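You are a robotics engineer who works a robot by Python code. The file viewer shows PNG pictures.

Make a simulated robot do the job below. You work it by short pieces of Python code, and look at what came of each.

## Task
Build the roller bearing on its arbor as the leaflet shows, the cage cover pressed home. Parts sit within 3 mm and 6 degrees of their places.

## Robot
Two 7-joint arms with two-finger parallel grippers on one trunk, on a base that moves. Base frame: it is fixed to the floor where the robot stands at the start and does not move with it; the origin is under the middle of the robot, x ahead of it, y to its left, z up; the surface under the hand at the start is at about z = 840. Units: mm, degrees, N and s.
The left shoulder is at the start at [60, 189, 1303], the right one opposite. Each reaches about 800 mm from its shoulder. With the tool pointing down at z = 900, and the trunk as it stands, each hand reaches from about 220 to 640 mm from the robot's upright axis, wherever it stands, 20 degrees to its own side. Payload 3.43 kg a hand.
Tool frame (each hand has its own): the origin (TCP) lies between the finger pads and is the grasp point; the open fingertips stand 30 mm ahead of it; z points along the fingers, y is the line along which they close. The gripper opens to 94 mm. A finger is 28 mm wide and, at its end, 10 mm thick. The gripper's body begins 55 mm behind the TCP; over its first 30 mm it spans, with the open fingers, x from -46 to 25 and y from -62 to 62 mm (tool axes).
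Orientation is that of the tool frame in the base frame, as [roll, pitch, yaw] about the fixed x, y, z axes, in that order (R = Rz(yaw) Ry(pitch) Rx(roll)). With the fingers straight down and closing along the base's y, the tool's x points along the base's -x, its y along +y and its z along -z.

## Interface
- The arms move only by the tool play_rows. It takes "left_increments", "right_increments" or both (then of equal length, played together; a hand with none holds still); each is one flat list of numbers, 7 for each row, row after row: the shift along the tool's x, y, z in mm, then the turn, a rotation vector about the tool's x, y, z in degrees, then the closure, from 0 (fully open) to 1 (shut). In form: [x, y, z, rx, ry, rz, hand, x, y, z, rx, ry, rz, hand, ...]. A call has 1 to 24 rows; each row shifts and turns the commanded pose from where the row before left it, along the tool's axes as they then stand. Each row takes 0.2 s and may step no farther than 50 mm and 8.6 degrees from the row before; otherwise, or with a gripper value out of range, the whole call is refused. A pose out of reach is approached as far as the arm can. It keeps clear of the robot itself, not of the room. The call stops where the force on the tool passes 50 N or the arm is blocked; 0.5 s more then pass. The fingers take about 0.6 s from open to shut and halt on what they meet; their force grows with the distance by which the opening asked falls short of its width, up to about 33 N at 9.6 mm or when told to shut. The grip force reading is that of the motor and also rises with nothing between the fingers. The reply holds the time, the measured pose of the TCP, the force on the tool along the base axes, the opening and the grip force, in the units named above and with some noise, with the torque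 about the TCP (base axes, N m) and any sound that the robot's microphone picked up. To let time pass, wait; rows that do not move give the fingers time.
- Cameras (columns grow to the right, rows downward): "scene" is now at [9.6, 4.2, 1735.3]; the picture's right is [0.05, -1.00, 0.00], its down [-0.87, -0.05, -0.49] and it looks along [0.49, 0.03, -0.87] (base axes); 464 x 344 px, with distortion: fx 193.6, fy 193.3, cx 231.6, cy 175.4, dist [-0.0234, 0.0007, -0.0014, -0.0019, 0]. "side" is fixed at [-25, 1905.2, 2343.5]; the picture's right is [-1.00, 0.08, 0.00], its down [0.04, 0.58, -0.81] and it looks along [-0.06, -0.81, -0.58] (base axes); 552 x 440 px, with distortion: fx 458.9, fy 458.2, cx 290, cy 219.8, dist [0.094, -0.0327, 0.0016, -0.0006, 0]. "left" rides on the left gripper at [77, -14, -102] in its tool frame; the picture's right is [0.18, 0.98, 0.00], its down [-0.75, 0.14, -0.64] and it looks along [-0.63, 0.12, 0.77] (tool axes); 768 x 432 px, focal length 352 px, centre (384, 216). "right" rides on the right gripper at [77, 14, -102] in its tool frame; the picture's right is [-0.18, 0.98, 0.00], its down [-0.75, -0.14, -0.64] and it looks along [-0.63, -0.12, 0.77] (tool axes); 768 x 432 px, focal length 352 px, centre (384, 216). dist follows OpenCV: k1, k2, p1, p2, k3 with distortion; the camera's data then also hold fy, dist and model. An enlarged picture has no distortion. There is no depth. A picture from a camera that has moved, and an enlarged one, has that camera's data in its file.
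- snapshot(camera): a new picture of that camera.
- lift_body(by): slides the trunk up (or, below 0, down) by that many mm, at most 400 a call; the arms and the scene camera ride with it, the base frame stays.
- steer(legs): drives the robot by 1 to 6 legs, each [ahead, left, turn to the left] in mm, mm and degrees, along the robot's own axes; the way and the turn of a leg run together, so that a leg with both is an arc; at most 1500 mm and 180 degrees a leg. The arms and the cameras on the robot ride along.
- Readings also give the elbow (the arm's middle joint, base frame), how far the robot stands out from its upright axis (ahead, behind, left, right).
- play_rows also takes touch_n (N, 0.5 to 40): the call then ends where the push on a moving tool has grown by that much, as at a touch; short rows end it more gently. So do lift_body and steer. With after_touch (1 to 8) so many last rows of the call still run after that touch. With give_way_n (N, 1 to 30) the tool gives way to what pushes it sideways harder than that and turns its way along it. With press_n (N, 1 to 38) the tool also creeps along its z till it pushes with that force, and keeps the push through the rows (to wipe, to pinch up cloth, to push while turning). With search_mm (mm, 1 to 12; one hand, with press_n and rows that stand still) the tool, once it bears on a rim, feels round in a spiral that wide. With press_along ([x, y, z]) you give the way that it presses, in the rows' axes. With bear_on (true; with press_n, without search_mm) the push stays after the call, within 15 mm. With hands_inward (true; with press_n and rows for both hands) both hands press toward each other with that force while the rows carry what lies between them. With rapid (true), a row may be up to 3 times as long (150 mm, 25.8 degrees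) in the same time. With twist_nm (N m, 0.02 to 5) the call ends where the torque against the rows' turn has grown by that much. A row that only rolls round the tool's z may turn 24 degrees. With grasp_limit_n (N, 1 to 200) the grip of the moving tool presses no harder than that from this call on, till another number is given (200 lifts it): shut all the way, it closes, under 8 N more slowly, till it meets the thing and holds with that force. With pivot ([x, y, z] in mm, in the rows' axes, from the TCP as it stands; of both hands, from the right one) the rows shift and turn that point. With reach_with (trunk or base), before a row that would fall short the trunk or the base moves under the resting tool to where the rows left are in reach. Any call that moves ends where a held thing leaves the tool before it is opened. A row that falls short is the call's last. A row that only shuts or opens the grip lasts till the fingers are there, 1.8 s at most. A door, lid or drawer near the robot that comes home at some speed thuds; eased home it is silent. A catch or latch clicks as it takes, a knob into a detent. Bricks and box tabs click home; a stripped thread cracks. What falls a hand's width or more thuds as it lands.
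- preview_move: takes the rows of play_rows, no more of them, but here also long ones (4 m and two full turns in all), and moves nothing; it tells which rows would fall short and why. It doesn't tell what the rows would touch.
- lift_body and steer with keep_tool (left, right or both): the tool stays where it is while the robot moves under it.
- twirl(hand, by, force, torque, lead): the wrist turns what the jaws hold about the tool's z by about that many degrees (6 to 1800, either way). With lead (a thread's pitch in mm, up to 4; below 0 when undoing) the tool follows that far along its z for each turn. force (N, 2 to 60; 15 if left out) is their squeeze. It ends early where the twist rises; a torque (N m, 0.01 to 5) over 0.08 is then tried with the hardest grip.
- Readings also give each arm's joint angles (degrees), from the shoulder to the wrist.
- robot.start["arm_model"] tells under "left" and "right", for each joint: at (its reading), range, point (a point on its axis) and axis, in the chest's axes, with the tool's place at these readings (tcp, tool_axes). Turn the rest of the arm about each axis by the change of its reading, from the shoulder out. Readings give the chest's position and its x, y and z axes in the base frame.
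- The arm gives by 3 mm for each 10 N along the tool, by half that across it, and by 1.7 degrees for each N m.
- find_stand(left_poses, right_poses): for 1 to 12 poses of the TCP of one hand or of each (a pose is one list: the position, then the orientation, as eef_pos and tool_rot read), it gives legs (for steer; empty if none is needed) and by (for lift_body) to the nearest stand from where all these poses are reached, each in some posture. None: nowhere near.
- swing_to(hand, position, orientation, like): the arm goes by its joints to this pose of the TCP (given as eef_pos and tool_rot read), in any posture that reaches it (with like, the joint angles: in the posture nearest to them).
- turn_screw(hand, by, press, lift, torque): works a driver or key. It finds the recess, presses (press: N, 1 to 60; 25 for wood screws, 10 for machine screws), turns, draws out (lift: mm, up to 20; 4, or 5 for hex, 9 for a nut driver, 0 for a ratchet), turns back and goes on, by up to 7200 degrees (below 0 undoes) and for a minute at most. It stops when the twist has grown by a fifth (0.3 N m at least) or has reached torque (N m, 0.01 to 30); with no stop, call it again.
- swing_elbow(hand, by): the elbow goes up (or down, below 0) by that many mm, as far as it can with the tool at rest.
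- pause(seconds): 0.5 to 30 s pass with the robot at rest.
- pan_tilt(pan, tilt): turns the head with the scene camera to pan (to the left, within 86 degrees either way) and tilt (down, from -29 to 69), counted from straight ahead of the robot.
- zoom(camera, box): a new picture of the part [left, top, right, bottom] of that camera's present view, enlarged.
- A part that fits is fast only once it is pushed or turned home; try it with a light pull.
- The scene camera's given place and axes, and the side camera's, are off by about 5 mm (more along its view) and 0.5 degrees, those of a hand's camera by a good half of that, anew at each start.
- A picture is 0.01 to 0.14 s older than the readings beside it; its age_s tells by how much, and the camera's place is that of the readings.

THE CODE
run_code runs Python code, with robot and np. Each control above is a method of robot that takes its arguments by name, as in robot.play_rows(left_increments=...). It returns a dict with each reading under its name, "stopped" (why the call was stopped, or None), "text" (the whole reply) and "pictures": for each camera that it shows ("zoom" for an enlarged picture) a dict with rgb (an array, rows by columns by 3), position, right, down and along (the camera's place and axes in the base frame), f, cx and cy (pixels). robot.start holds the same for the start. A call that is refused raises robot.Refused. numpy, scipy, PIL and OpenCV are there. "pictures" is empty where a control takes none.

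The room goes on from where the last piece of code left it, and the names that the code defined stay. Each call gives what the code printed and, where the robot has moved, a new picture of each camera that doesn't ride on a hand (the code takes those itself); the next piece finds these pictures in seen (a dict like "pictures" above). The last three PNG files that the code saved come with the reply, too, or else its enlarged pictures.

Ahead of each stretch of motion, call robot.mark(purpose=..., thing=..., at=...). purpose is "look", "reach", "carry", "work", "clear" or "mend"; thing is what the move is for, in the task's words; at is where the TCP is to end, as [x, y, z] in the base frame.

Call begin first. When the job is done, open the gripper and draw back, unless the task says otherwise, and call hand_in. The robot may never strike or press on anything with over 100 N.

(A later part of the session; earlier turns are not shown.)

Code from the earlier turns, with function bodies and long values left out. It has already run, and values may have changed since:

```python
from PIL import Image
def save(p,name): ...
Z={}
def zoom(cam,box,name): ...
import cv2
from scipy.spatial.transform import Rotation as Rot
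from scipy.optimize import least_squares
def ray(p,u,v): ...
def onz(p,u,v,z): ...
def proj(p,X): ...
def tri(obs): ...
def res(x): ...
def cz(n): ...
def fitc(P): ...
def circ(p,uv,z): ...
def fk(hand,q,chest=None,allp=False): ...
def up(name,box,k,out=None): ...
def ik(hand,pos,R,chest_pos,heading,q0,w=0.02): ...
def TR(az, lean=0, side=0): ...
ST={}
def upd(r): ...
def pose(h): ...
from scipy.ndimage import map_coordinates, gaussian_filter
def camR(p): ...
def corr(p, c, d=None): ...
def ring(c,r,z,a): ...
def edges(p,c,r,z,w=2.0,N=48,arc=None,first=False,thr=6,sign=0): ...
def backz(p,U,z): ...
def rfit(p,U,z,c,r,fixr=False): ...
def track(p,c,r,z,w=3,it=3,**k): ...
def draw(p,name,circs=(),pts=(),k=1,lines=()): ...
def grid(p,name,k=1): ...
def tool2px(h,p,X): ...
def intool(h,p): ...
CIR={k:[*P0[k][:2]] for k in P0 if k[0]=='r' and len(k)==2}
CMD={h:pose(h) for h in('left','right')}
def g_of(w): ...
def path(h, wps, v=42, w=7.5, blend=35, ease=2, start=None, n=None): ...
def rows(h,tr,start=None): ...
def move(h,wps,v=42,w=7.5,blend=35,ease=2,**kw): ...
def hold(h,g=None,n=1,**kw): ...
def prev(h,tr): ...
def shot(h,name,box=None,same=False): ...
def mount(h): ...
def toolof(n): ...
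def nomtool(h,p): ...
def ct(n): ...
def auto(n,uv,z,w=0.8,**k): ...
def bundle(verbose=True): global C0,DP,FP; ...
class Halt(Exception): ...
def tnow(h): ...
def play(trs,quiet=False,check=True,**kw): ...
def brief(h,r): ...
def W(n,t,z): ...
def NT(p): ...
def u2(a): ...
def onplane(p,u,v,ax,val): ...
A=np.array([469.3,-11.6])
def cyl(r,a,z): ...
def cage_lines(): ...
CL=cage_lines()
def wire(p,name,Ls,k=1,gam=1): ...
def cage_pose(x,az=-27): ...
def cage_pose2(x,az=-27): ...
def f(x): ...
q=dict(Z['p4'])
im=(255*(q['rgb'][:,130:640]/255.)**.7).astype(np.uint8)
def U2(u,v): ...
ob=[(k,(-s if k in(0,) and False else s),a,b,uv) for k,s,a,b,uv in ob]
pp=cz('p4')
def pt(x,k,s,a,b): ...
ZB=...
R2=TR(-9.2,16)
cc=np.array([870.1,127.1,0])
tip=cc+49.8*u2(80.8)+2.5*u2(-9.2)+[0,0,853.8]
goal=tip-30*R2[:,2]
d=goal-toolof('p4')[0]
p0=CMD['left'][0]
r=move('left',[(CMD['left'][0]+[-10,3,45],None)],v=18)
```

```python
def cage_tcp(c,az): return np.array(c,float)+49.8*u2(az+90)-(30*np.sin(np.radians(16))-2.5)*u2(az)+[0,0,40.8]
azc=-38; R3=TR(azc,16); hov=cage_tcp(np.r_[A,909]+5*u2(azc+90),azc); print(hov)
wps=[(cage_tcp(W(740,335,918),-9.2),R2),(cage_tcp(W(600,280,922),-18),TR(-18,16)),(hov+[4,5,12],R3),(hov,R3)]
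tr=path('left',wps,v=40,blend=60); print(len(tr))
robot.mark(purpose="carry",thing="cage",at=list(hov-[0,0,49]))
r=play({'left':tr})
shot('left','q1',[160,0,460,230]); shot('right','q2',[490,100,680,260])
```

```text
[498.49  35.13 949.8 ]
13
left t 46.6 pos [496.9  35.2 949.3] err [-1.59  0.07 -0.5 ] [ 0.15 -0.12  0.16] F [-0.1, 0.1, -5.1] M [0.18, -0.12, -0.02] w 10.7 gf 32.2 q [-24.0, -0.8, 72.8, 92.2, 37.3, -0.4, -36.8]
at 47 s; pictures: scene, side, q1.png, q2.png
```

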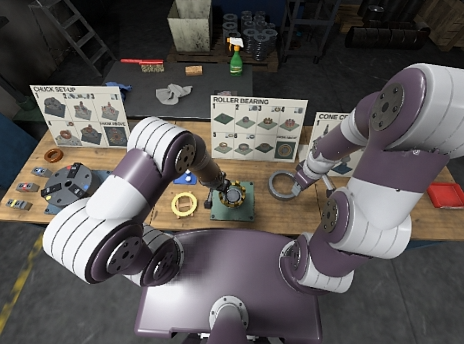

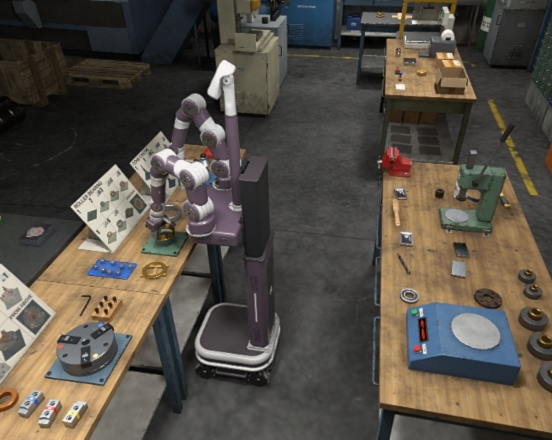

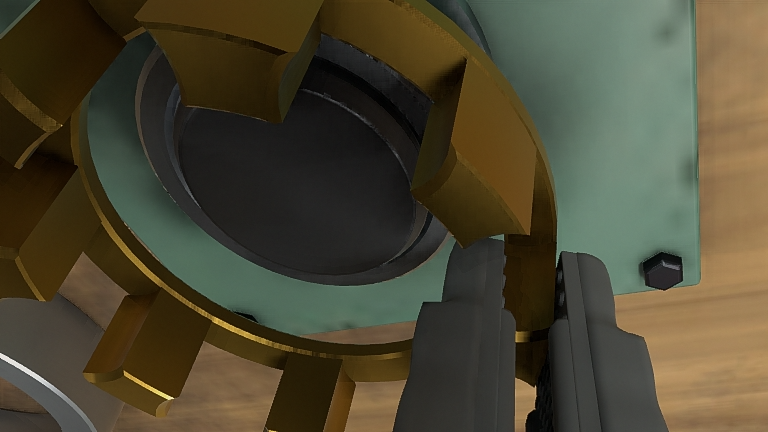

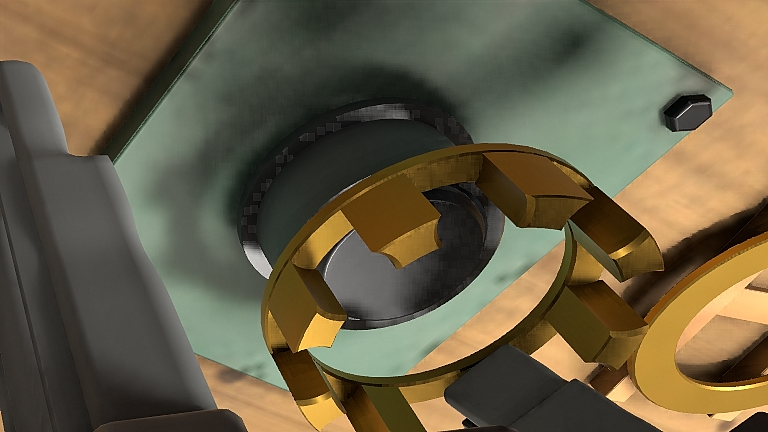

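```python
def fit3(p,U,r,c0,z0):
    s=least_squares(lambda x:np.linalg.norm(backz(p,U,x[2])[:,:2]-x[:2],axis=1)-r,[c0[0],c0[1],z0],loss='soft_l1',f_scale=.2); return s.x,np.median(np.abs(s.fun))
pl=cz('q1'); pr=cz('q2')
tL=track(pl,A,36.7,892,w=3,arc=(-130,30)); print('ring L',tL[0],tL[1],len(tL[2]),rfit(pl,tL[2],892,A,36.6,True)[0])
tR_=track(pr,A,43.9,859.5,w=2.5,arc=(170,300)); print('flange R',tR_[0],tR_[1],rfit(pr,tR_[2],859.5,A,44,True)[0])
def fitcage(p,ob,x0,freetilt=True,pri=None):
    def P(x,k,s,a,b):
        r,h=(55.57,10.75) if a=='o' else (44.63,8.87)
        R=Rot.from_rotvec(np.radians([x[4],x[5],0])).as_matrix()
        return x[:3]+R@cyl(r,x[3]+45*k+s*h,0 if b=='b' else 24.44)
    x=np.array(x0,float)
    for it in range(3):
        o2=[]
        for n,a,b,uv in ob:
            k,s=min([(k,s) for k in range(8) for s in(1,-1)],key=lambda ks:np.linalg.norm(proj(p[n],P(x,*ks,a,b))[0]-uv)); o2.append((n,k,s,a,b,uv))
        sol=least_squares(lambda x:np.r_[np.concatenate([proj(p[n],P(x,k,s,a,b))[0]-uv for n,k,s,a,b,uv in o2]),x[4:6]/(2 if freetilt else .01)],x,loss='soft_l1'); x=sol.x
    return x,np.median(np.abs(sol.fun)),np.abs(sol.fun).max()
def cage_wire(x):
    R=Rot.from_rotvec(np.radians([x[4],x[5],0])).as_matrix()@Rot.from_euler('z',x[3],degrees=True).as_matrix()
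    return [x[:3]+(L-[0,0,4.5])@R.T for L in CL]
obL=[('l','o','b',(467,57)),('l','o','b',(535,147)),('l','i','t',(411,193)),('l','i','t',(463,248)),('l','o','t',(530,234)),('l','i','b',(433,101)),('l','i','t',(280,124)),('l','i','b',(78,165)),('l','i','b',(103,224)),('l','i','b',(163,288)),('l','i','b',(213,320)),('l','i','t',(174,398)),('l','o','t',(83,375)),('l','i','b',(290,352)),('l','i','b',(342,359)),('l','i','t',(47,302))]
xL=fitcage({'l':pl},obL,[472.5,-8,914,52,0,0]); print('cage L',xL)
obR=[('r','o','b',(340,209)),('r','o','b',(405,173)),('r','o','b',(484,153)),('r','o','b',(545,156)),('r','o','t',(441,216)),('r','o','t',(379,252)),('r','o','t',(593,197)),('r','o','t',(528,196)),('r','i','t',(400,269)),('r','o','b',(291,262)),('r','o','t',(320,315)),('r','o','t',(298,352))]
xR=fitcage({'r':pr},obR,[472.5,-8,914,52,0,0]); print('cage R',xR)
wire(pl,'w1.png',cage_wire(xL[0])+[ring(tL[0],36.6,892,np.linspace(0,6.283,60))],gam=.6); wire(pr,'w2.png',cage_wire(xR[0]),gam=.7); print(toolof('q1')[0])
```

```text
ring L [469.5  -13.96] 36.790472729603835 45 [469.68 -14.13]
flange R [470.31 -11.3 ] 44.118381497995024 [470.25 -11.47]
cage L (array([469.34,  -7.54, 915.22,  52.22,   0.43,  -0.51]), np.float64(0.9512422316442439), np.float64(4.020813970179574))
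cage R (array([469.68,  -7.59, 913.69,  52.11,  -1.24,  -0.61]), np.float64(0.9858507870314099), np.float64(8.994240411696353))
[495.54  34.9  951.23]
at 47 s; pictures: w1.png, w2.png
```

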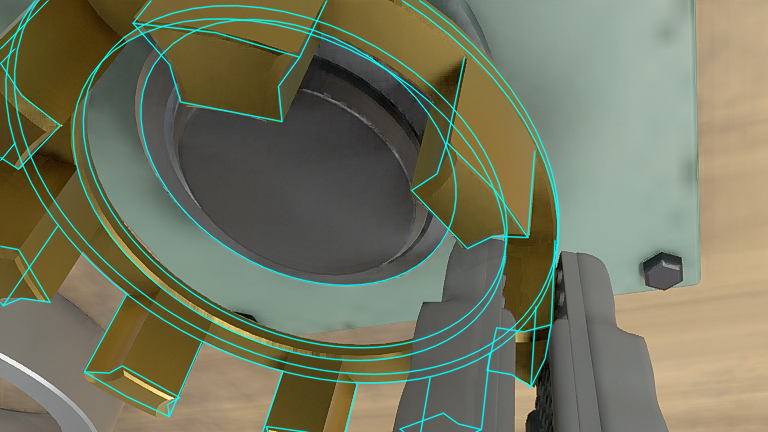

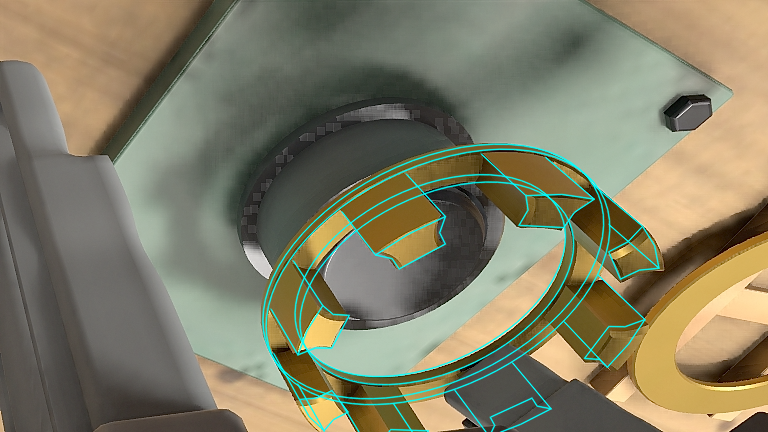

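```python
p0=CMD['left'][0]+[3.4,-1.15,0]
r=move('left',[(p0+[0,0,-6],None),(p0+[0,0,-15],None)],v=5,ease=0,blend=2,touch_n=5)
def look_cage(nl,nr,xl,xr):
    shot('left',nl,[160,0,460,230]); shot('right',nr,[490,100,680,260]); pl=cz(nl); pr=cz(nr)
    return pl,pr
pl,pr=look_cage('q3','q4',None,None)
xL=fitcage({'l':pl},obL,[472.5,-8,900,52,0,0]); print('cage L',xL,toolof('q3')[0])
tL=track(pl,xL[0][:2]-5*u2(52)[:2],36.7,xL[0][2]-7.5,w=3,arc=(-130,30)); print('ring L',tL[0],tL[1],len(tL[2]),fit3(pl,tL[2],36.6,tL[0],892))
wire(pl,'q3.png',cage_wire(xL[0])+[ring(tL[0],tL[1],xL[0][2]-7.5,np.linspace(0,6.283,60))],gam=.6); wire(pr,'q4.png',[],gam=.7)
```

```text
left t 48.2 pos [499.8  34.8 935.3] err [-2.09  0.82  0.5 ] [0.14 0.02 0.13] F [-0.7, -0.3, -5.0] M [0.23, -0.13, 0.0] w 10.7 gf 33.0 q [-23.8, 0.5, 77.0, 86.7, 37.2, -0.1, -36.9]
cage L (array([474.59,  -9.31, 899.16,  52.14,   0.44,  -0.45]), np.float64(0.9529072973817563), np.float64(4.022269283590958)) [500.89  33.08 935.14]
ring L [471.6  -13.83] 36.82449468532465 48 (array([471.21, -13.2 , 892.41]), np.float64(0.06149199106096148))
at 48 s; pictures: scene, side, q3.png, q4.png
```

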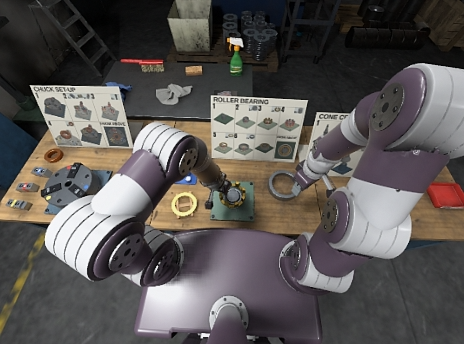

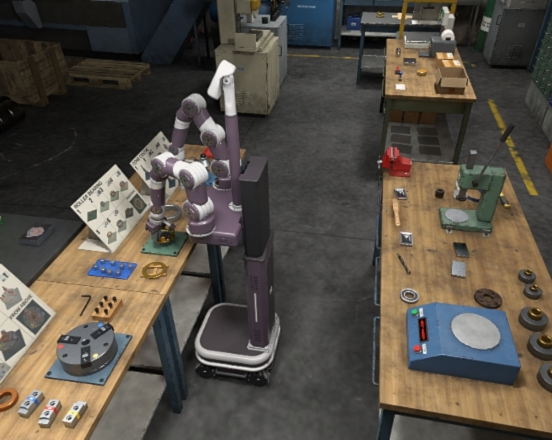

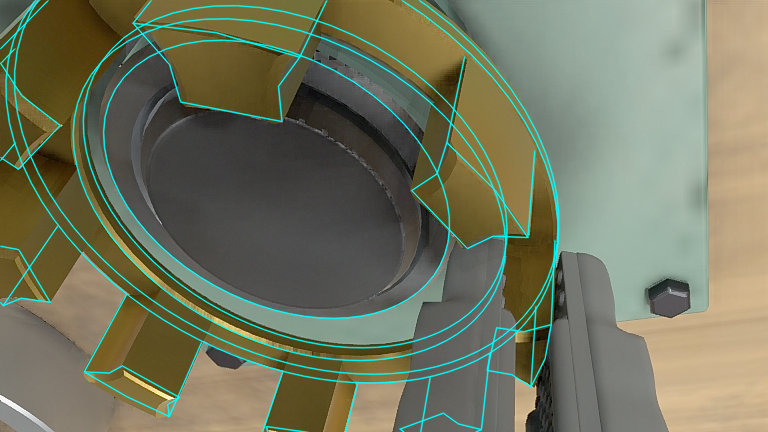

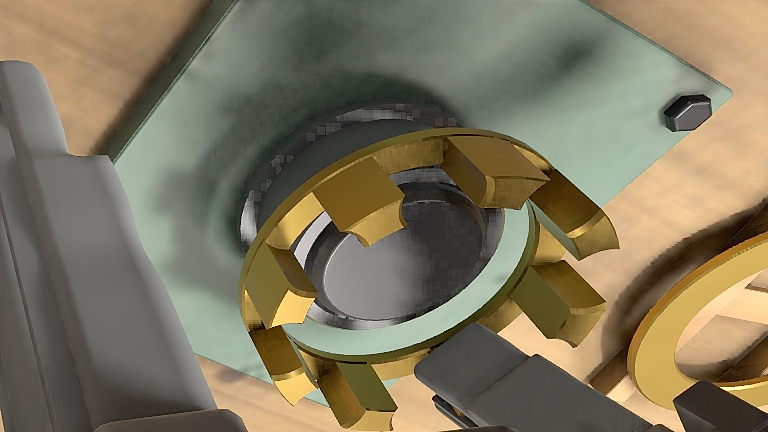

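```python
p0=CMD['left'][0].copy()
r=move('left',[(p0+[0,0,-39],None)],v=4,ease=0,touch_n=6)
pl,pr=look_cage('q5','q6',None,None); wire(pl,'q5.png',[],gam=.6); wire(pr,'q6.png',[],gam=.7); print(toolof('q5')[0])
```

```text
left t 50.8 pos [500.6  33.8 901.7] err [-1.29 -0.18  5.9 ] [-0.32  0.37  0.16] F [0.9, -0.4, -4.0] M [0.13, -0.14, 0.02] w 10.7 gf 32.6 q [-23.5, 0.8, 88.5, 74.2, 37.1, 0.7, -36.9]
    ["stopped in row 10 (left hand): the force on the tool changed by as much as was asked; the commanded pose now lies on the row's line, as far along as the tool got"]
[500.79  33.08 903.63]
at 51 s; pictures: scene, side, q5.png, q6.png
```

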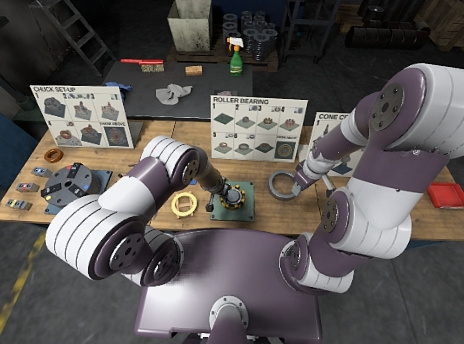

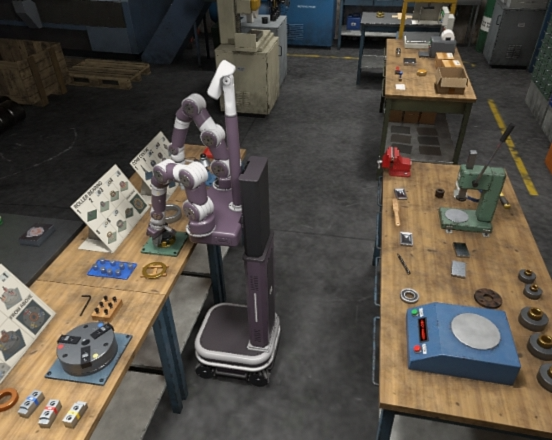

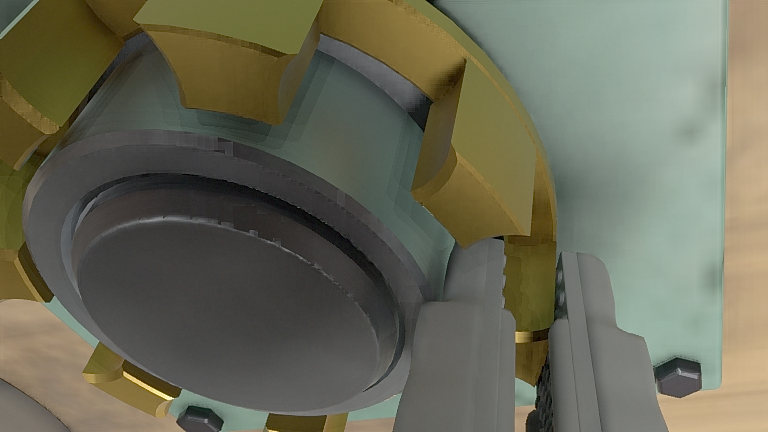

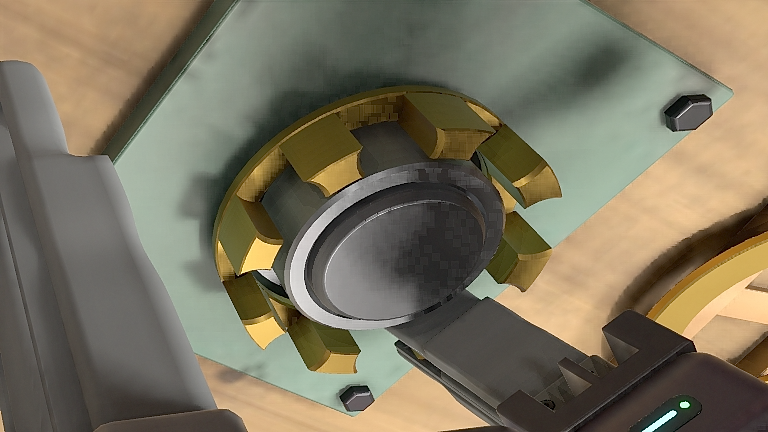

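```python
CMD['left']=(np.array([500.7,33.6,902.2]),R3); p0=CMD['left'][0].copy(); ur=u2(52)
robot.mark(purpose="clear",thing="cage",at=list(p0+[0,0,28]))
r=play({'left':[(p0+0.6*ur,R3,g_of(14.2)),(p0+1.1*ur,R3,g_of(14.2)),(p0+1.1*ur,R3,g_of(14.2))]})
r=move('left',[(p0+1.1*ur+[0,0,27],None)],v=12,ease=1)
pl,pr=look_cage('q7','q8',None,None); wire(pl,'q7.png',[],gam=.6); wire(pr,'q8.png',[],gam=.7); print(toolof('q7')[0])
```

```text
left t 52.3 pos [501.5  33.7 901.8] err [ 0.12 -0.77 -0.4 ] [0.25 0.32 0.2 ] F [-0.5, -0.8, -1.2] M [0.0, -0.03, 0.01] w 14.6 gf 0.0 q [-23.5, 2.4, 86.4, 75.6, 36.8, -0.1, -36.7]
left t 53.3 pos [502.   34.8 928.2] err [ 0.62  0.33 -1.  ] [0.2  0.1  0.23] F [0.3, -0.1, 0.0] M [0.0, 0.03, -0.03] w 14.7 gf 0.1 q [-23.4, 1.1, 78.4, 84.8, 36.5, 0.0, -36.5]
[502.35  33.15 929.15]
at 53 s; pictures: scene, side, q7.png, q8.png
```

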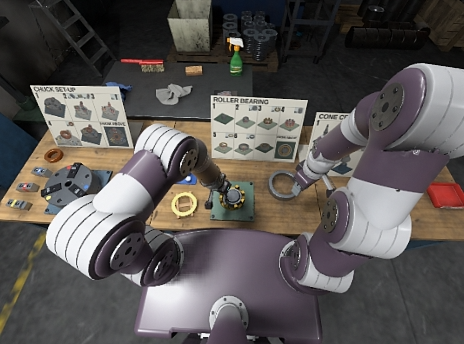

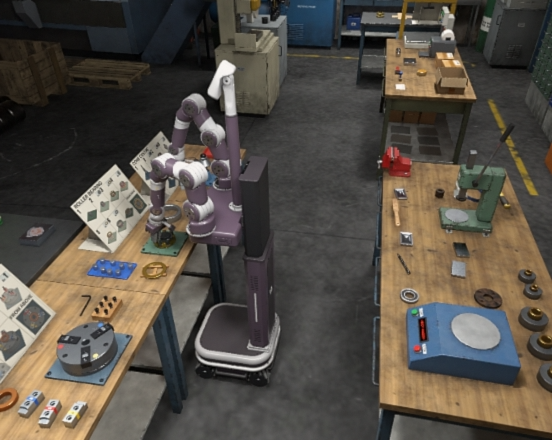

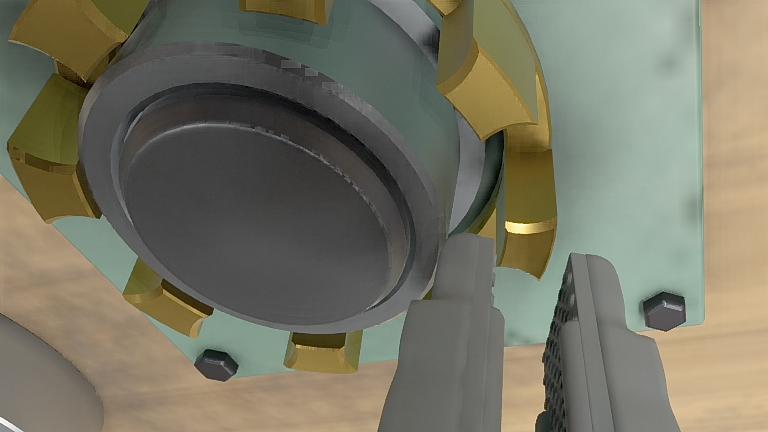

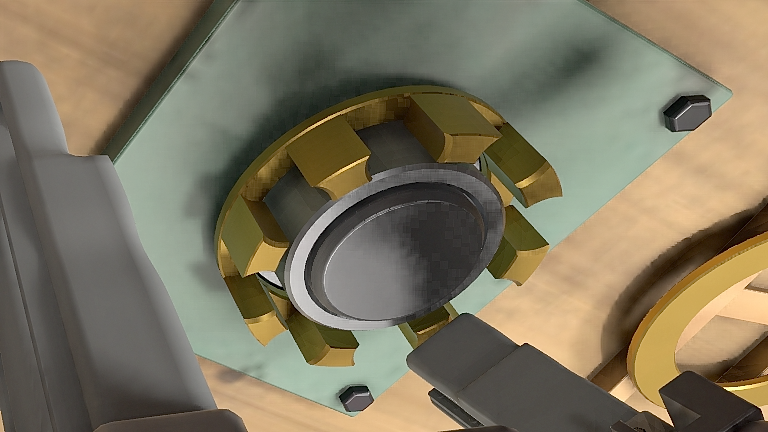

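```python
p1=CMD['left'][0].copy()
robot.mark(purpose="work",thing="cage",at=list(p1+16*ur+[0,0,-32]))
r=move('left',[(p1+28*ur,None),(p1+27*ur+[0,0,-32],None)],v=18,blend=6,ease=1)
r=move('left',[(p1+14*ur+[0,0,-32],None)],v=2.2,ease=0,touch_n=8)
pl,pr=look_cage('q9','q10',None,None); wire(pl,'q9.png',[],gam=.6); wire(pr,'q10.png',[],gam=.7); print(toolof('q9')[0],(toolof('q9')[0]-p1)@ur)
```

```text
left t 54.9 pos [517.5  57.2 896.8] err [-0.5   1.46 -0.4 ] [ 0.08 -0.06  0.13] F [-0.7, -0.7, 1.3] M [0.03, 0.0, 0.02] w 14.7 gf 0.1 q [-17.8, -0.5, 93.0, 69.5, 35.1, 2.6, -40.6]
left t 56.4 pos [511.8  47.7 897.1] err [ 1.8  2.2 -0.1] [ 0.09 -0.2   0.16] F [2.4, 2.0, 1.0] M [0.01, -0.05, 0.03] w 14.1 gf 0.0 q [-20.3, 0.9, 90.9, 71.2, 35.9, 1.3, -38.9]
[510.84  46.03 896.68] 14.939933950352993
at 56 s; pictures: scene, side, q9.png, q10.png
```

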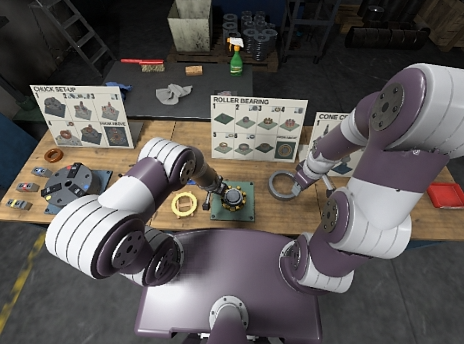

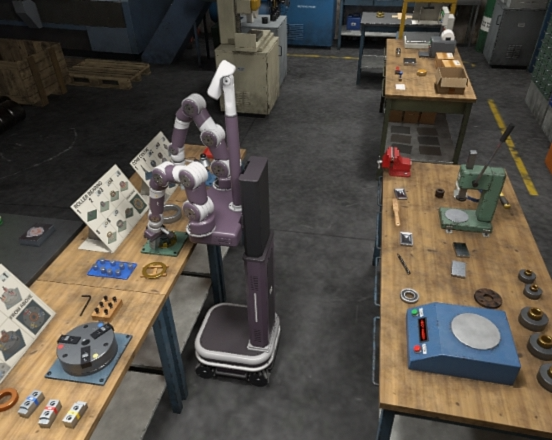

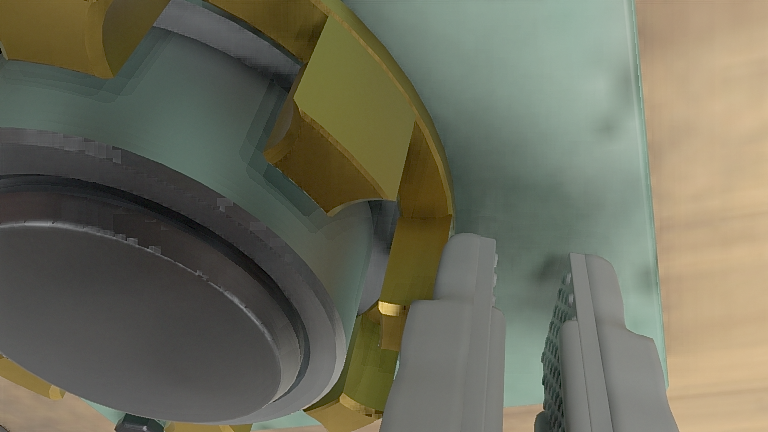

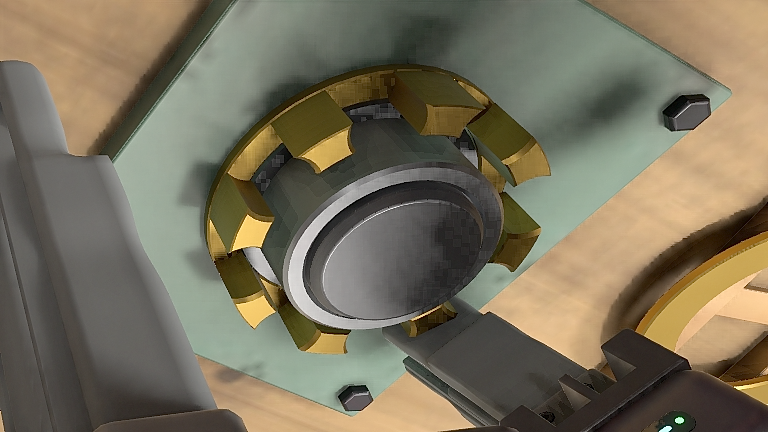

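```python
shot('right','s1',[522,120,640,232]); p=Z['s1']
im=(255*(p['rgb'][:,150:620]/255.)**.7).astype(np.uint8); Image.fromarray(cv2.resize(im,None,fx=2,fy=2,interpolation=cv2.INTER_CUBIC)).save('s1.png')
```

```text
at 56 s; pictures: s1.png
```

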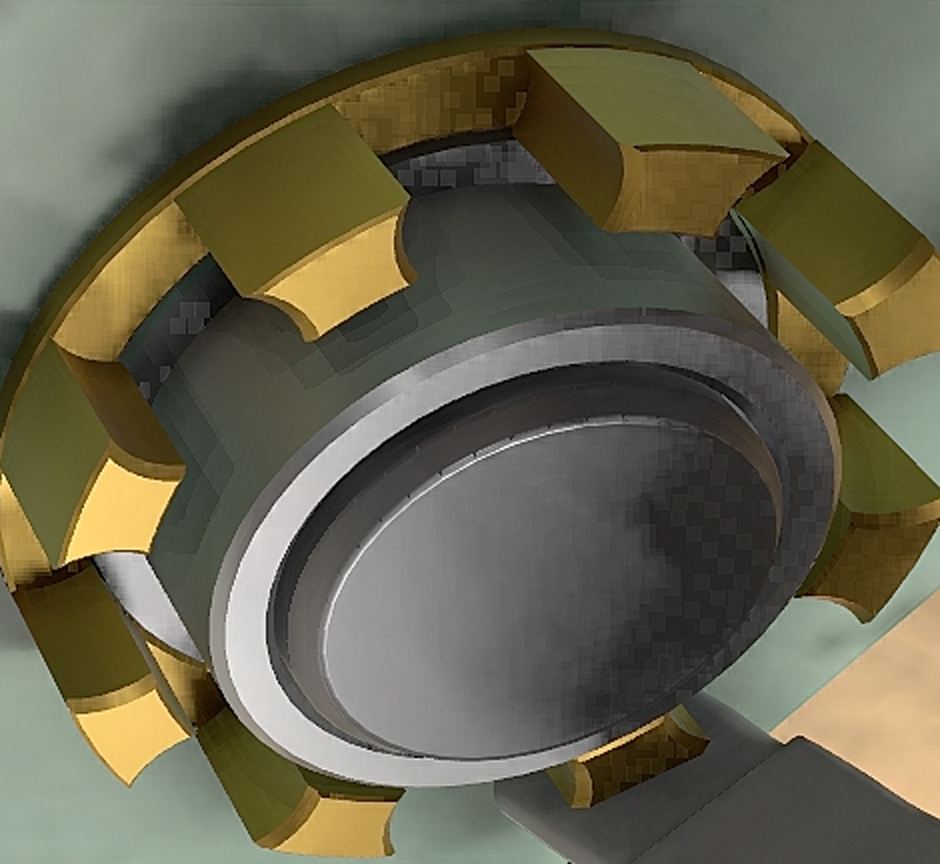

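```python
def U3(u,v): return (150+(u+.5)/2-.5,(v+.5)/2-.5)
ob=[('o','b',(173,202)),('o','b',(332,103)),('o','t',(409,196)),('o','t',(243,296)),('i','t',(418,279)),('i','t',(308,341)),('o','b',(526,50)),('o','b',(692,64)),('o','t',(622,145)),('o','t',(791,154)),('i','t',(604,230)),('i','b',(513,128)),
('o','b',(51,337)),('o','t',(110,443)),('o','t',(56,569)),('i','t',(186,465)),('i','b',(119,360)),('o','t',(67,706)),('o','t',(130,787)),('i','t',(191,735)),('i','t',(153,674)),('o','b',(815,141)),('o','t',(923,235)),('i','t',(836,306)),('i','t',(873,378)),('o','t',(868,623)),('i','t',(403,790)),('o','t',(391,857)),('o','t',(256,847))]
pr=cz('s1'); xR=fitcage({'r':pr},[('r',a,b,U3(*uv)) for a,b,uv in ob],[470,-11.5,860,52,0,0]); print(xR)
tb=track(pr,[470,-11.5],36.5,892,w=1.5,sign=-1); print(tb[0],tb[1],fit3(pr,tb[2],36.5,tb[0],892))
wire(pr,'s1.png',cage_wire(xR[0]),gam=.7,k=2)
for k in range(1,9): print(k,CIR['r%d'%k],NT(CIR['r%d'%k]))
```

```text
(array([467.08, -16.35, 862.7 ,  51.5 ,  -0.24,   0.02]), np.float64(0.8016102217327443), np.float64(3.6757077867546286))
[468.93 -13.73] 36.505882479420094 (array([468.97, -13.69, 891.93]), np.float64(0.04412490848046957))
1 [606.87 170.32] [545.45 315.89]
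2 [646.43 167.9 ] [584.37 323.39]
3 [652.53 212.13] [579.28 367.75]
4 [692.76 203.09] [620.49 369.  ]
5 [693.5  138.51] [637.27 306.62]
6 [726.04 186.85] [656.76 361.53]
7 [766.64 159.94] [702.78 345.57]
8 [745.41 119.18] [692.35 300.82]
at 56 s; pictures: s1.png
```

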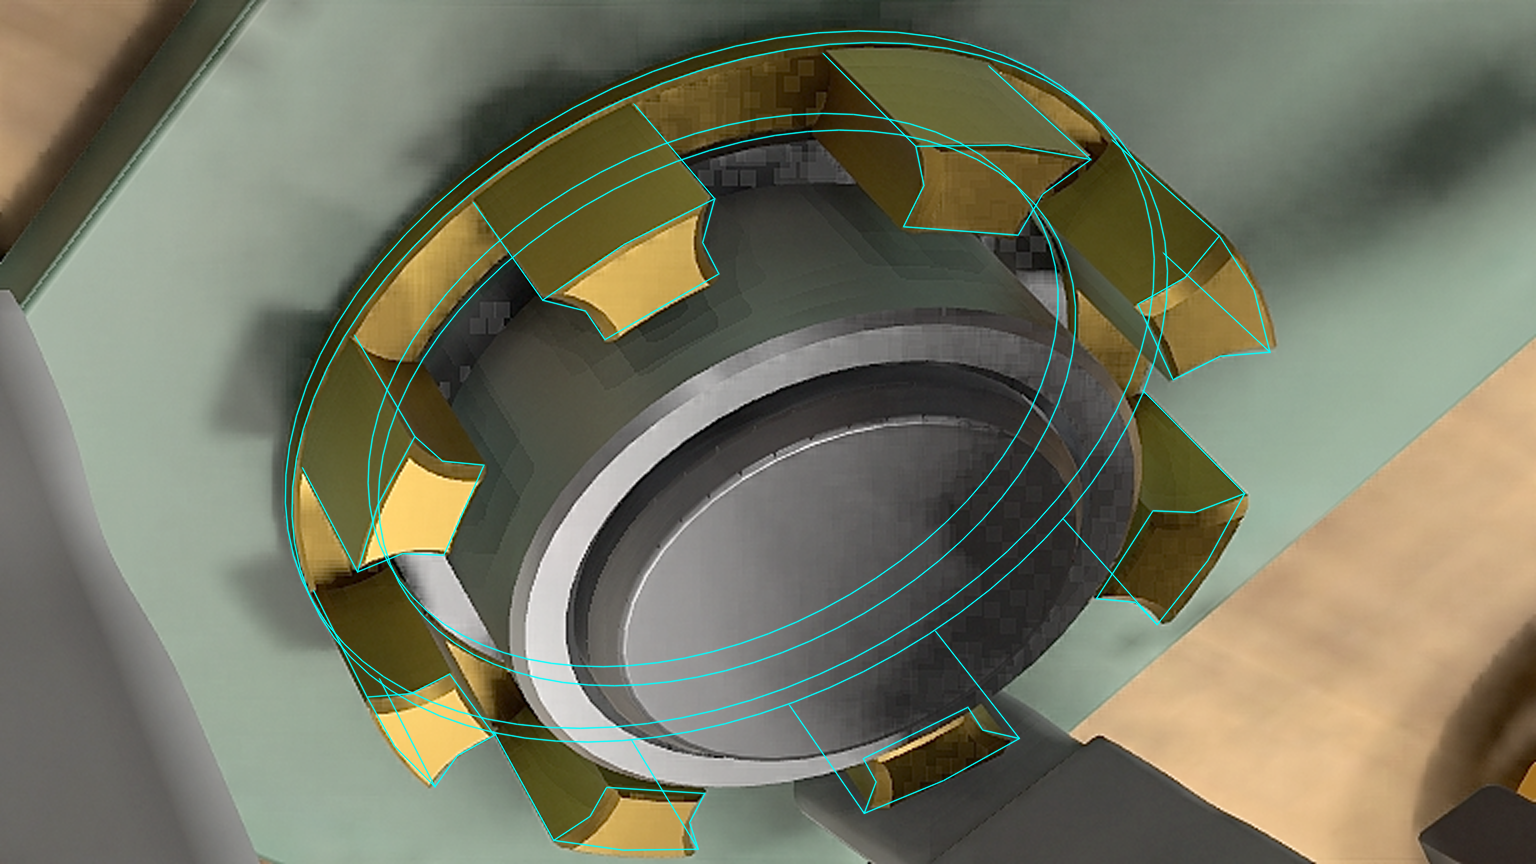

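```python
ROL={k:CIR['r%d'%k].copy() for k in range(1,9)}
def clear(k,az,off,others,op=33):
    f=u2(az)[:2]; l=u2(az+90)[:2]; tcp=ROL[k]-off*f; m=99
    for j in others:
        d=ROL[j]-tcp; x=abs(d@f); y=abs(d@l)
        dx=max(0,x-14); dy=max(0,y-(op/2+10),op/2-y); m=min(m,np.hypot(dx,dy)-12)
    return m
# pocket direction, hand azimuth, +3: roller ahead of the TCP
POCK=[(209,29,3),(29,29,-3),(344,-16,-3),(164,-16,3),(119,-61,3),(299,-61,-3),(254,-106,-3),(74,-106,3)]
import itertools
best=None
azs=np.arange(-110,45,3)
from functools import lru_cache
@lru_cache(None)
def solve(rem,i,prev):
    if i==8: return 0,()
    dr,az,off=POCK[i]; out=(1e9,())
    for k in rem:
        oth=tuple(j for j in rem if j!=k)
        c=[(abs(a-prev)**1.3+abs(a-az)**1.3,a) for a in azs if clear(k,a,off,oth)>5.5]
        if not c: continue
        cc,a=min(c); s,pl_=solve(oth,i+1,az)
        if s+cc<out[0]: out=(s+cc,((k,int(a),round(clear(k,a,off,oth),1)),)+pl_)
    return out
print(solve(tuple(range(1,9)),0,-38))
for k in range(1,9): print(k,[int(a) for a in azs[::3] if clear(k,a,0,[j for j in ROL if j!=k])>5.5])
```

```text
(np.float64(543.7172305262994), ((1, -5, np.float64(20.5)), (5, 28, np.float64(12.8)), (6, 7, np.float64(8.0)), (2, -17, np.float64(5.6)), (3, -38, np.float64(14.3)), (4, -62, np.float64(46.8)), (7, -83, np.float64(8.9)), (8, -107, 99)))
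1 [-38, -29, -20, -11, -2, 7, 16, 25]
2 [-11, -2]
3 [-11, -2]
4 [-47, -38, -29, -20, -11, -2]
5 [-110, -101, -92, -83, -74, -65, -56, -47, -38, -29, -20, -11, -2, 7, 16, 25, 34, 43]
6 [-56, -47, -38, -29, -20, -11, -2]
7 [-110, -101, -92, -83, -74, -38, -29, -20, -11, 16, 25, 34, 43]
8 [-110, -101, -92, -83, -74, -38, -29, -20, -11, 16, 25, 34, 43]
at 56 s; pictures: none, as the robot has not moved
```

```python
from scipy.optimize import minimize
def gradimg(p,s):
    im=np.log(np.asarray(p['rgb'],float)+12)
    gx=np.stack([gaussian_filter(im[...,k],s,order=(0,1)) for k in range(3)],-1); gy=np.stack([gaussian_filter(im[...,k],s,order=(1,0)) for k in range(3)],-1)
    return gx*s,gy*s
def samp(Ls,step=1.0):
    P=[];T=[]
    for L in Ls:
        for a,b in zip(L[:-1],L[1:]):
            n=max(1,int(round(np.linalg.norm(b-a)/step)))
            for s in (np.arange(n)+.5)/n: P.append(a+(b-a)*s); T.append((b-a)/np.linalg.norm(b-a))
    return np.array(P),np.array(T)
def align(p,P,T,xf,x0,steps,mask=None,scales=(4,2,1.2),cap=.05,grid=None,prior=None):
    H,Wd=p['rgb'].shape[:2]; x=np.array(x0,float); steps=np.array(steps,float)
    X,_=xf(x,P,T); u=proj(p,X); vis=(u[:,0]>8)&(u[:,0]<Wd-8)&(u[:,1]>8)&(u[:,1]<H-8)
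    if mask is not None: vis&=mask(X,u)
    P=P[vis];T=T[vis]
    for si,s in enumerate(scales):
        gx,gy=gradimg(p,s)
        def sc(x):
            X,Tt=xf(x,P,T); u=proj(p,X); t=proj(p,X+.1*Tt)-u; t/=np.linalg.norm(t,axis=1)[:,None]; c=[u[:,1],u[:,0]]
            g=np.stack([map_coordinates(gx[...,k],c,order=1)*t[:,1]-map_coordinates(gy[...,k],c,order=1)*t[:,0] for k in range(3)],1)
            g=np.sqrt((g**2).mean(1)); return -np.mean(g/(g+cap))+(prior(x) if prior else 0)
        if si==0 and grid is not None:
            x=min((x+d for d in grid),key=sc)
        o=minimize(sc,x,method='Nelder-Mead',options=dict(initial_simplex=np.vstack([x,x+np.diag(steps*s/4)]),xatol=.02,fatol=1e-5)); x=o.x
    return x,-o.fun,xf(x,P,T)[0]
def circL(r,z,a0=0,a1=360): return np.array([cyl(r,a,z) for a in np.linspace(a0,a1,91)])
def prongL(a):
    Ls=[]
    for ins,z in((0,24.66),(1.0,25.66)):
        ro,ri,R=56.07-ins,45.03+ins,12.38+ins; sides=[]
        for s in(1,-1):
            rr=np.linspace(ri,ro,7); ang=np.degrees(np.arccos((rr**2+50.1**2-R**2)/(2*rr*50.1))); sides.append([cyl(r_,a+s*(22.5-g),z) for r_,g in zip(rr,ang)])
        Ls.append(np.array(sides[0]+[cyl(ro,a,z)]+sides[1][::-1]+[cyl(ri,a,z),sides[0][0]]))
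    return Ls
CP,CT=samp([L for k in range(8) for L in prongL(45*k)],.8)
def xf_cage(x,P,T):
    R=Rot.from_euler('z',x[3],degrees=True).as_matrix(); return x[:3]+P@R.T,T@R.T
def xf_shift(x,P,T): return P+x[:3],T
RP,RT=samp([circL(36.5,0),circL(38,-1.5),circL(31.4,0)],1.5)
OP,OT=samp([circL(10.95,0)],.6)
def occ_cyl(cam,X,c,r,z0,z1):
    hid=np.zeros(len(X),bool)
    for z in np.linspace(z0,z1,12):
        s=(z-X[:,2])/(cam[2]-X[:,2]); Q=X+(cam-X)*s[:,None]; hid|=(s>1e-4)&(np.linalg.norm(Q[:,:2]-np.array(c)[:2],axis=1)<r)
    return hid
def occ_fingers(n,X,w,pad=2):
    tp,tR=toolof(n); Xt=(X-tp)@tR; c=ct(n)['position']; hid=np.zeros(len(X),bool)
    for z in np.linspace(-60,30,46):
        s=(z-Xt[:,2])/(c[2]-Xt[:,2]); Q=Xt+(c-Xt)*s[:,None]; y=np.abs(Q[:,1])
        if z<=-55: hid|=(s>0)&(Q[:,0]<27)
        hid|=(s>0)&(np.abs(Q[:,0])<14+pad)&(y>w/2-1)&(y<w/2+pad+(10 if z>3 else 16))
    return hid
def G2(r,s): return [np.array([a,b]) for a in np.arange(-r,r+.01,s) for b in np.arange(-r,r+.01,s)]
def find_roller(n,c,z,w,rng=4):
    p=cz(n); xf=lambda x,P,T:(P+[x[0],x[1],z],T)
    x,sc,X=align(p,OP,OT,xf,c,[1,1],mask=lambda X,u:~occ_fingers(n,X,w,0),grid=G2(rng,.8),scales=(2.5,1.2)); return x,sc,X
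BIAS={'left':np.zeros(3)}
ZR=872.4; DEP=8.0; OPEN=33
def pick_pose(k,az,off): return np.r_[ROL[k]-off*u2(az)[:2],ZR-DEP+30]
PLAN=[(1,-5),(5,28),(6,5),(2,-12),(3,-38),(4,-62),(7,-88),(8,-106)]
k,azp=PLAN[0]; g=pick_pose(k,azp,POCK[0][2])
robot.mark(purpose="reach",thing="roller",at=list(g))
p0=CMD['left'][0]
r=move('left',[(p0+8*ur+[0,0,3],None),(p0+25*ur+[0,0,45],TR(-32,12),g_of(20)),(g+[-8,-6,42],TR(-8,1),g_of(OPEN)),(g+[0,0,16],TR(azp),g_of(OPEN))],v=38,blend=22)
shot('left','t1',[300,60,470,230]); x,sc,X=find_roller('t1',ROL[k],ZR,OPEN); print(x,sc,ROL[k],toolof('t1')[0]); draw(Z['t1'],'t1.png',pts=proj(cz('t1'),X))
shot('right','t2',[522,120,640,232])
```

```text
left t 58.6 pos [605.  171.3 908.9] err [ 1.11  0.72 -1.5 ] [-0.05  0.61 -0.1 ] F [-0.7, 0.2, -0.5] M [-0.01, 0.0, -0.01] w 32.8 gf 0.0 q [4.3, 57.3, -3.0, 114.8, 0.5, 11.2, 4.7]
[607.37 170.11] 0.8443305894750379 [606.87 170.32] [602.77 170.34 909.91]
at 59 s; pictures: scene, side, t1.png, t2.png
```

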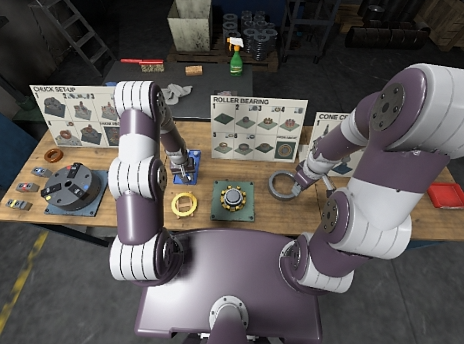

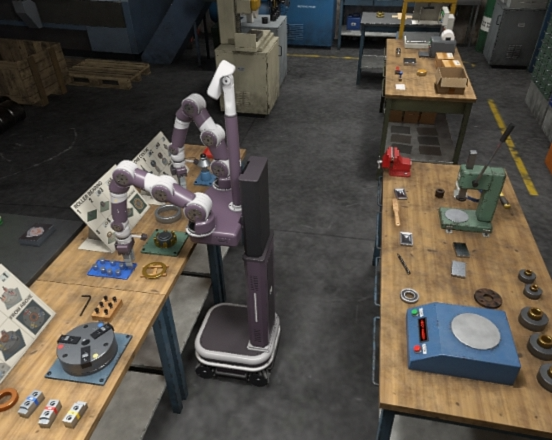

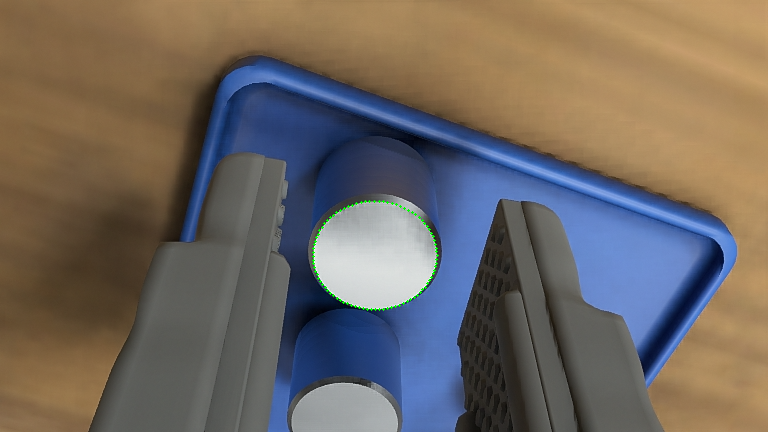

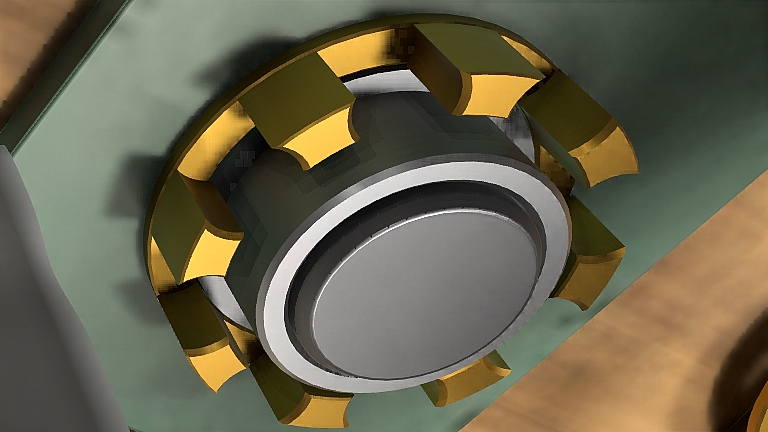

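```python
def find_asm(n,c,a0,w=None,zr=892.,rng=3,extra=None,freez=True):
    p=cz(n); cam=np.array(p['position'])
    def m_ring(X,u):
        ok=~occ_cyl(cam,X,c,28.5,zr,zr+6)
        if w is not None: ok&=~occ_fingers(n,X,w)
        if extra: ok&=extra(X)
        return ok
    def m_cage(X,u):
        ok=~occ_cyl(cam,X,c,38.5,zr-30,zr)&~occ_cyl(cam,X,c,29,zr,zr+6)
        if w is not None: ok&=~occ_fingers(n,X,w)
        if extra: ok&=extra(X)
        return ok
    # ring and cage together first, then each by itself
    x,sc,X=align(p,RP,RT,xf_shift,[c[0],c[1],zr],[1,1,1],mask=m_ring,grid=[np.r_[d,0] for d in G2(rng,.75)],scales=(3,1.5),prior=lambda x:.002*(x[2]-zr)**2)
    y,sc2,Y=align(p,CP,CT,xf_cage,[x[0],x[1],x[2]-32,a0],[1,1,.5,1],mask=m_cage,grid=[np.r_[d,0,a] for d in G2(1.5,.75) for a in(-3,-1.5,0,1.5,3)],scales=(3,1.5),prior=lambda y:.002*(y[2]-x[2]+32)**2)
    return x,y,(round(sc,2),round(sc2,2),len(X),len(Y)),np.vstack([X,Y])
x,y,sc,X=find_asm('t2',[469,-13],51.5); print(x,y,sc); draw(Z['t2'],'t2.png',pts=proj(cz('t2'),X),k=2)
t=track(cz('t1'),[607.4,170.1],10.95,ZR,w=.8,first=True); print(fit3(cz('t1'),t[2],10.95,t[0],ZR))
```

```text
[468.78 -13.69 892.  ] [467.75 -14.73 861.09  51.81] (np.float64(0.82), np.float64(0.7), 418, 939)
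(array([607.77, 170.16, 871.65]), np.float64(0.021987457964820933))
at 59 s; pictures: t2.png
```

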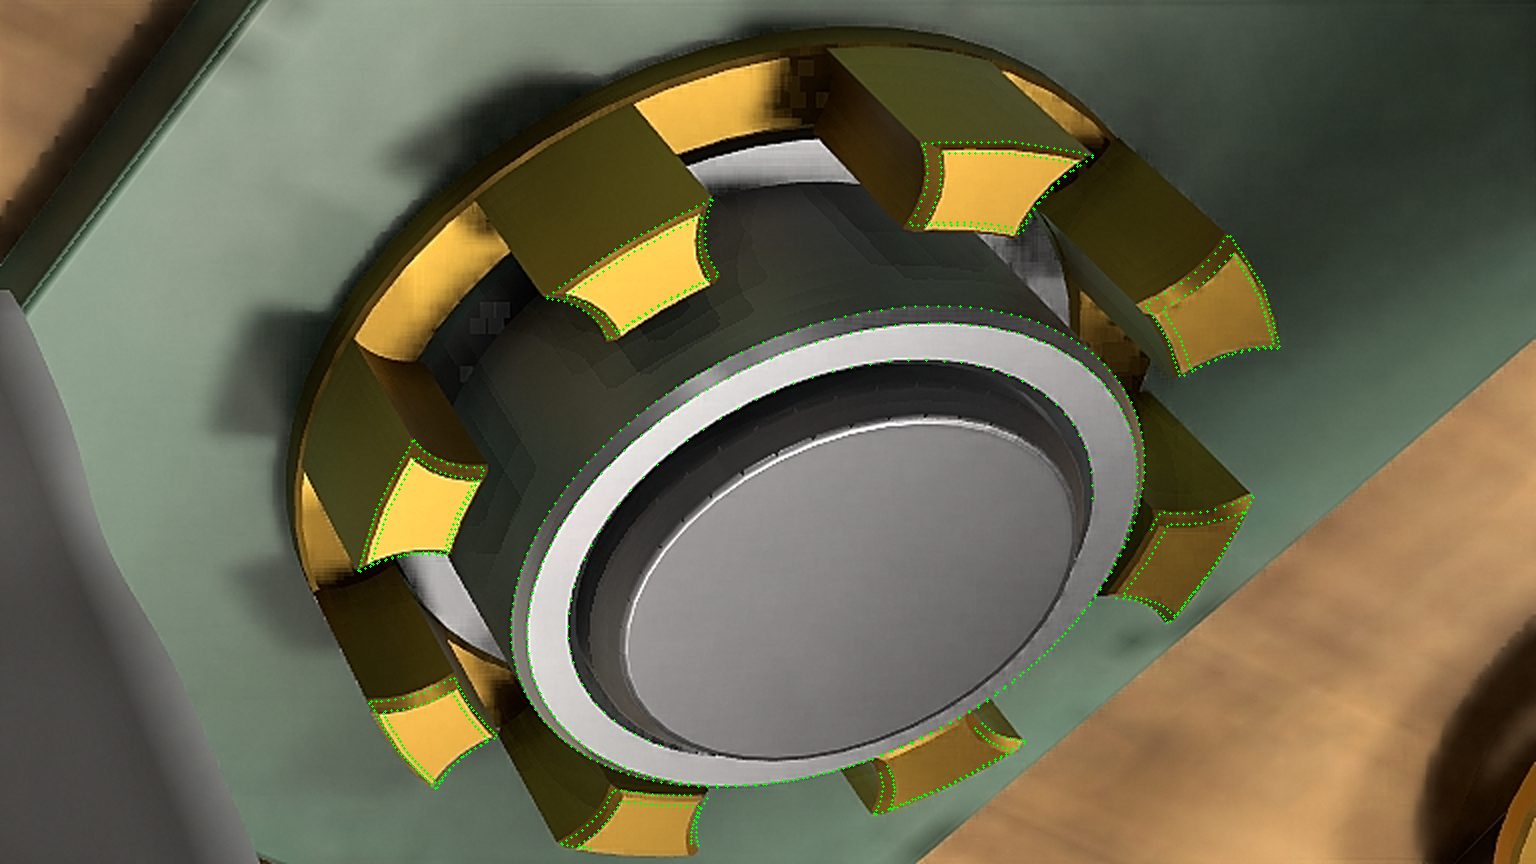

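```python
ASM={'c':np.array([468.6,-13.0]),'a':51.7}
ZH=892+4+27.4-DEP+30   # TCP height with the roller's foot 4 mm over the inner ring
def roller_in_pic(n,c,z,w,rng=4):
    x,sc,X=find_roller(n,c,z,w,rng); p=cz(n)
    y,sc,X=align(p,OP,OT,xf_shift,[x[0],x[1],z],[.5,.5,1],mask=lambda X,u:~occ_fingers(n,X,w,0),scales=(1.2,),prior=lambda y:.004*(y[2]-z)**2)
    return y,sc,X
def grip_roller(n,y,azp,off):
    d=np.r_[y[:2]-off*u2(azp)[:2],y[2]-DEP+30]-toolof(n)[0]; p0=CMD['left'][0]
    d[2]=np.clip(d[2],-18,-14)
    r=move('left',[(p0+[d[0],d[1],-5],None),(p0+d,None)],v=5,ease=0,blend=2,touch_n=5,quiet=True)
    if r['stopped']: raise Halt('touch at pick')
    r=hold('left',1.0,quiet=True); print('grip',ST['left_width'],ST['left_finger_force'],'d',d)
    if not 22<ST['left_width']<25.5: raise Halt('grip width')
def pocket(i):
    dr,az,off=POCK[i]; da=(ASM['a']+22.5-dr+22.5)%45-22.5
    return dr+da,az+da,off
def carry_roller(i):
    dr,az,off=pocket(i); pc=np.r_[ASM['c'],0]+50.2*u2(dr); hov=pc-off*u2(az)+[0,0,ZH]
    robot.mark(purpose="carry",thing="roller",at=list(hov-[0,0,26]))
    p0,R0=CMD['left']; v=hov-p0; v[2]=0; v/=np.linalg.norm(v)
    w1=p0+8*v; w1[2]=955; w2=hov-6*v; w2[2]=ZH+14
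    r=move('left',[(w1,R0),(w2,TR(az)),(hov,TR(az))],v=42,blend=26)
def aim_roller(i,n):
    dr,az,off=pocket(i); shot('left',n,[215,0,555,265]); tp,tR=toolof(n); w=ST['left_width']
    y,sc,X=roller_in_pic(n,(tp+off*u2(az))[:2],tp[2]-30+DEP,w,rng=3)
    ex=lambda Q:~occ_cyl(np.array(cz(n)['position']),Q,y,13,y[2]-27.4,y[2])
    x,c,sc2,X2=find_asm(n,ASM['c'],ASM['a'],w=w,extra=ex)
    draw(Z[n],n+'.png',pts=proj(cz(n),np.vstack([X,X2])))
    da=(c[3]+22.5-dr+22.5)%45-22.5; pk=c[:3]+50.2*u2(dr+da)
    rad=np.linalg.norm(pk[:2]-x[:2]); pk=pk+u2(dr)*max(0,50.35-rad)
    d=pk[:2]-y[:2]
    print('roller in tool',tR.T@(y-tp),round(sc,2),'ring',x,'cage',c,sc2,'r',round(rad,2),'shift',d,'top over ring',round(y[2]-x[2],2),'tip over ring',round(tp[2]-30-x[2],2))
    return d,tp[2]-30-x[2]
grip_roller('t1',np.array([607.77,170.16,871.65]),-5,3)
carry_roller(0); d,hz=aim_roller(0,'t3'); shot('right','t4',[505,110,665,250])
```

```text
grip 22.9 32.2 d [  2.02   0.08 -16.26]
left t 62.8 pos [422.9 -37.2 944.2] err [ 0.74  1.75 -1.2 ] [-0.05  0.09  0.2 ] F [0.2, -0.5, -1.3] M [0.0, 0.0, -0.03] w 22.9 gf 33.0 q [-42.3, 46.4, 1.7, 124.0, -0.1, 7.8, 86.2]
roller in tool [-2.83 -0.15 22.54] 0.86 ring [473.78 -13.91 891.97] cage [469.85 -13.56 860.54  51.27] (np.float64(0.89), np.float64(0.76), 19, 230) r 53.52 shift [ 1.58 -0.51] top over ring 30.72 tip over ring 23.26
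at 63 s; pictures: scene, side, t3.png, t4.png
```

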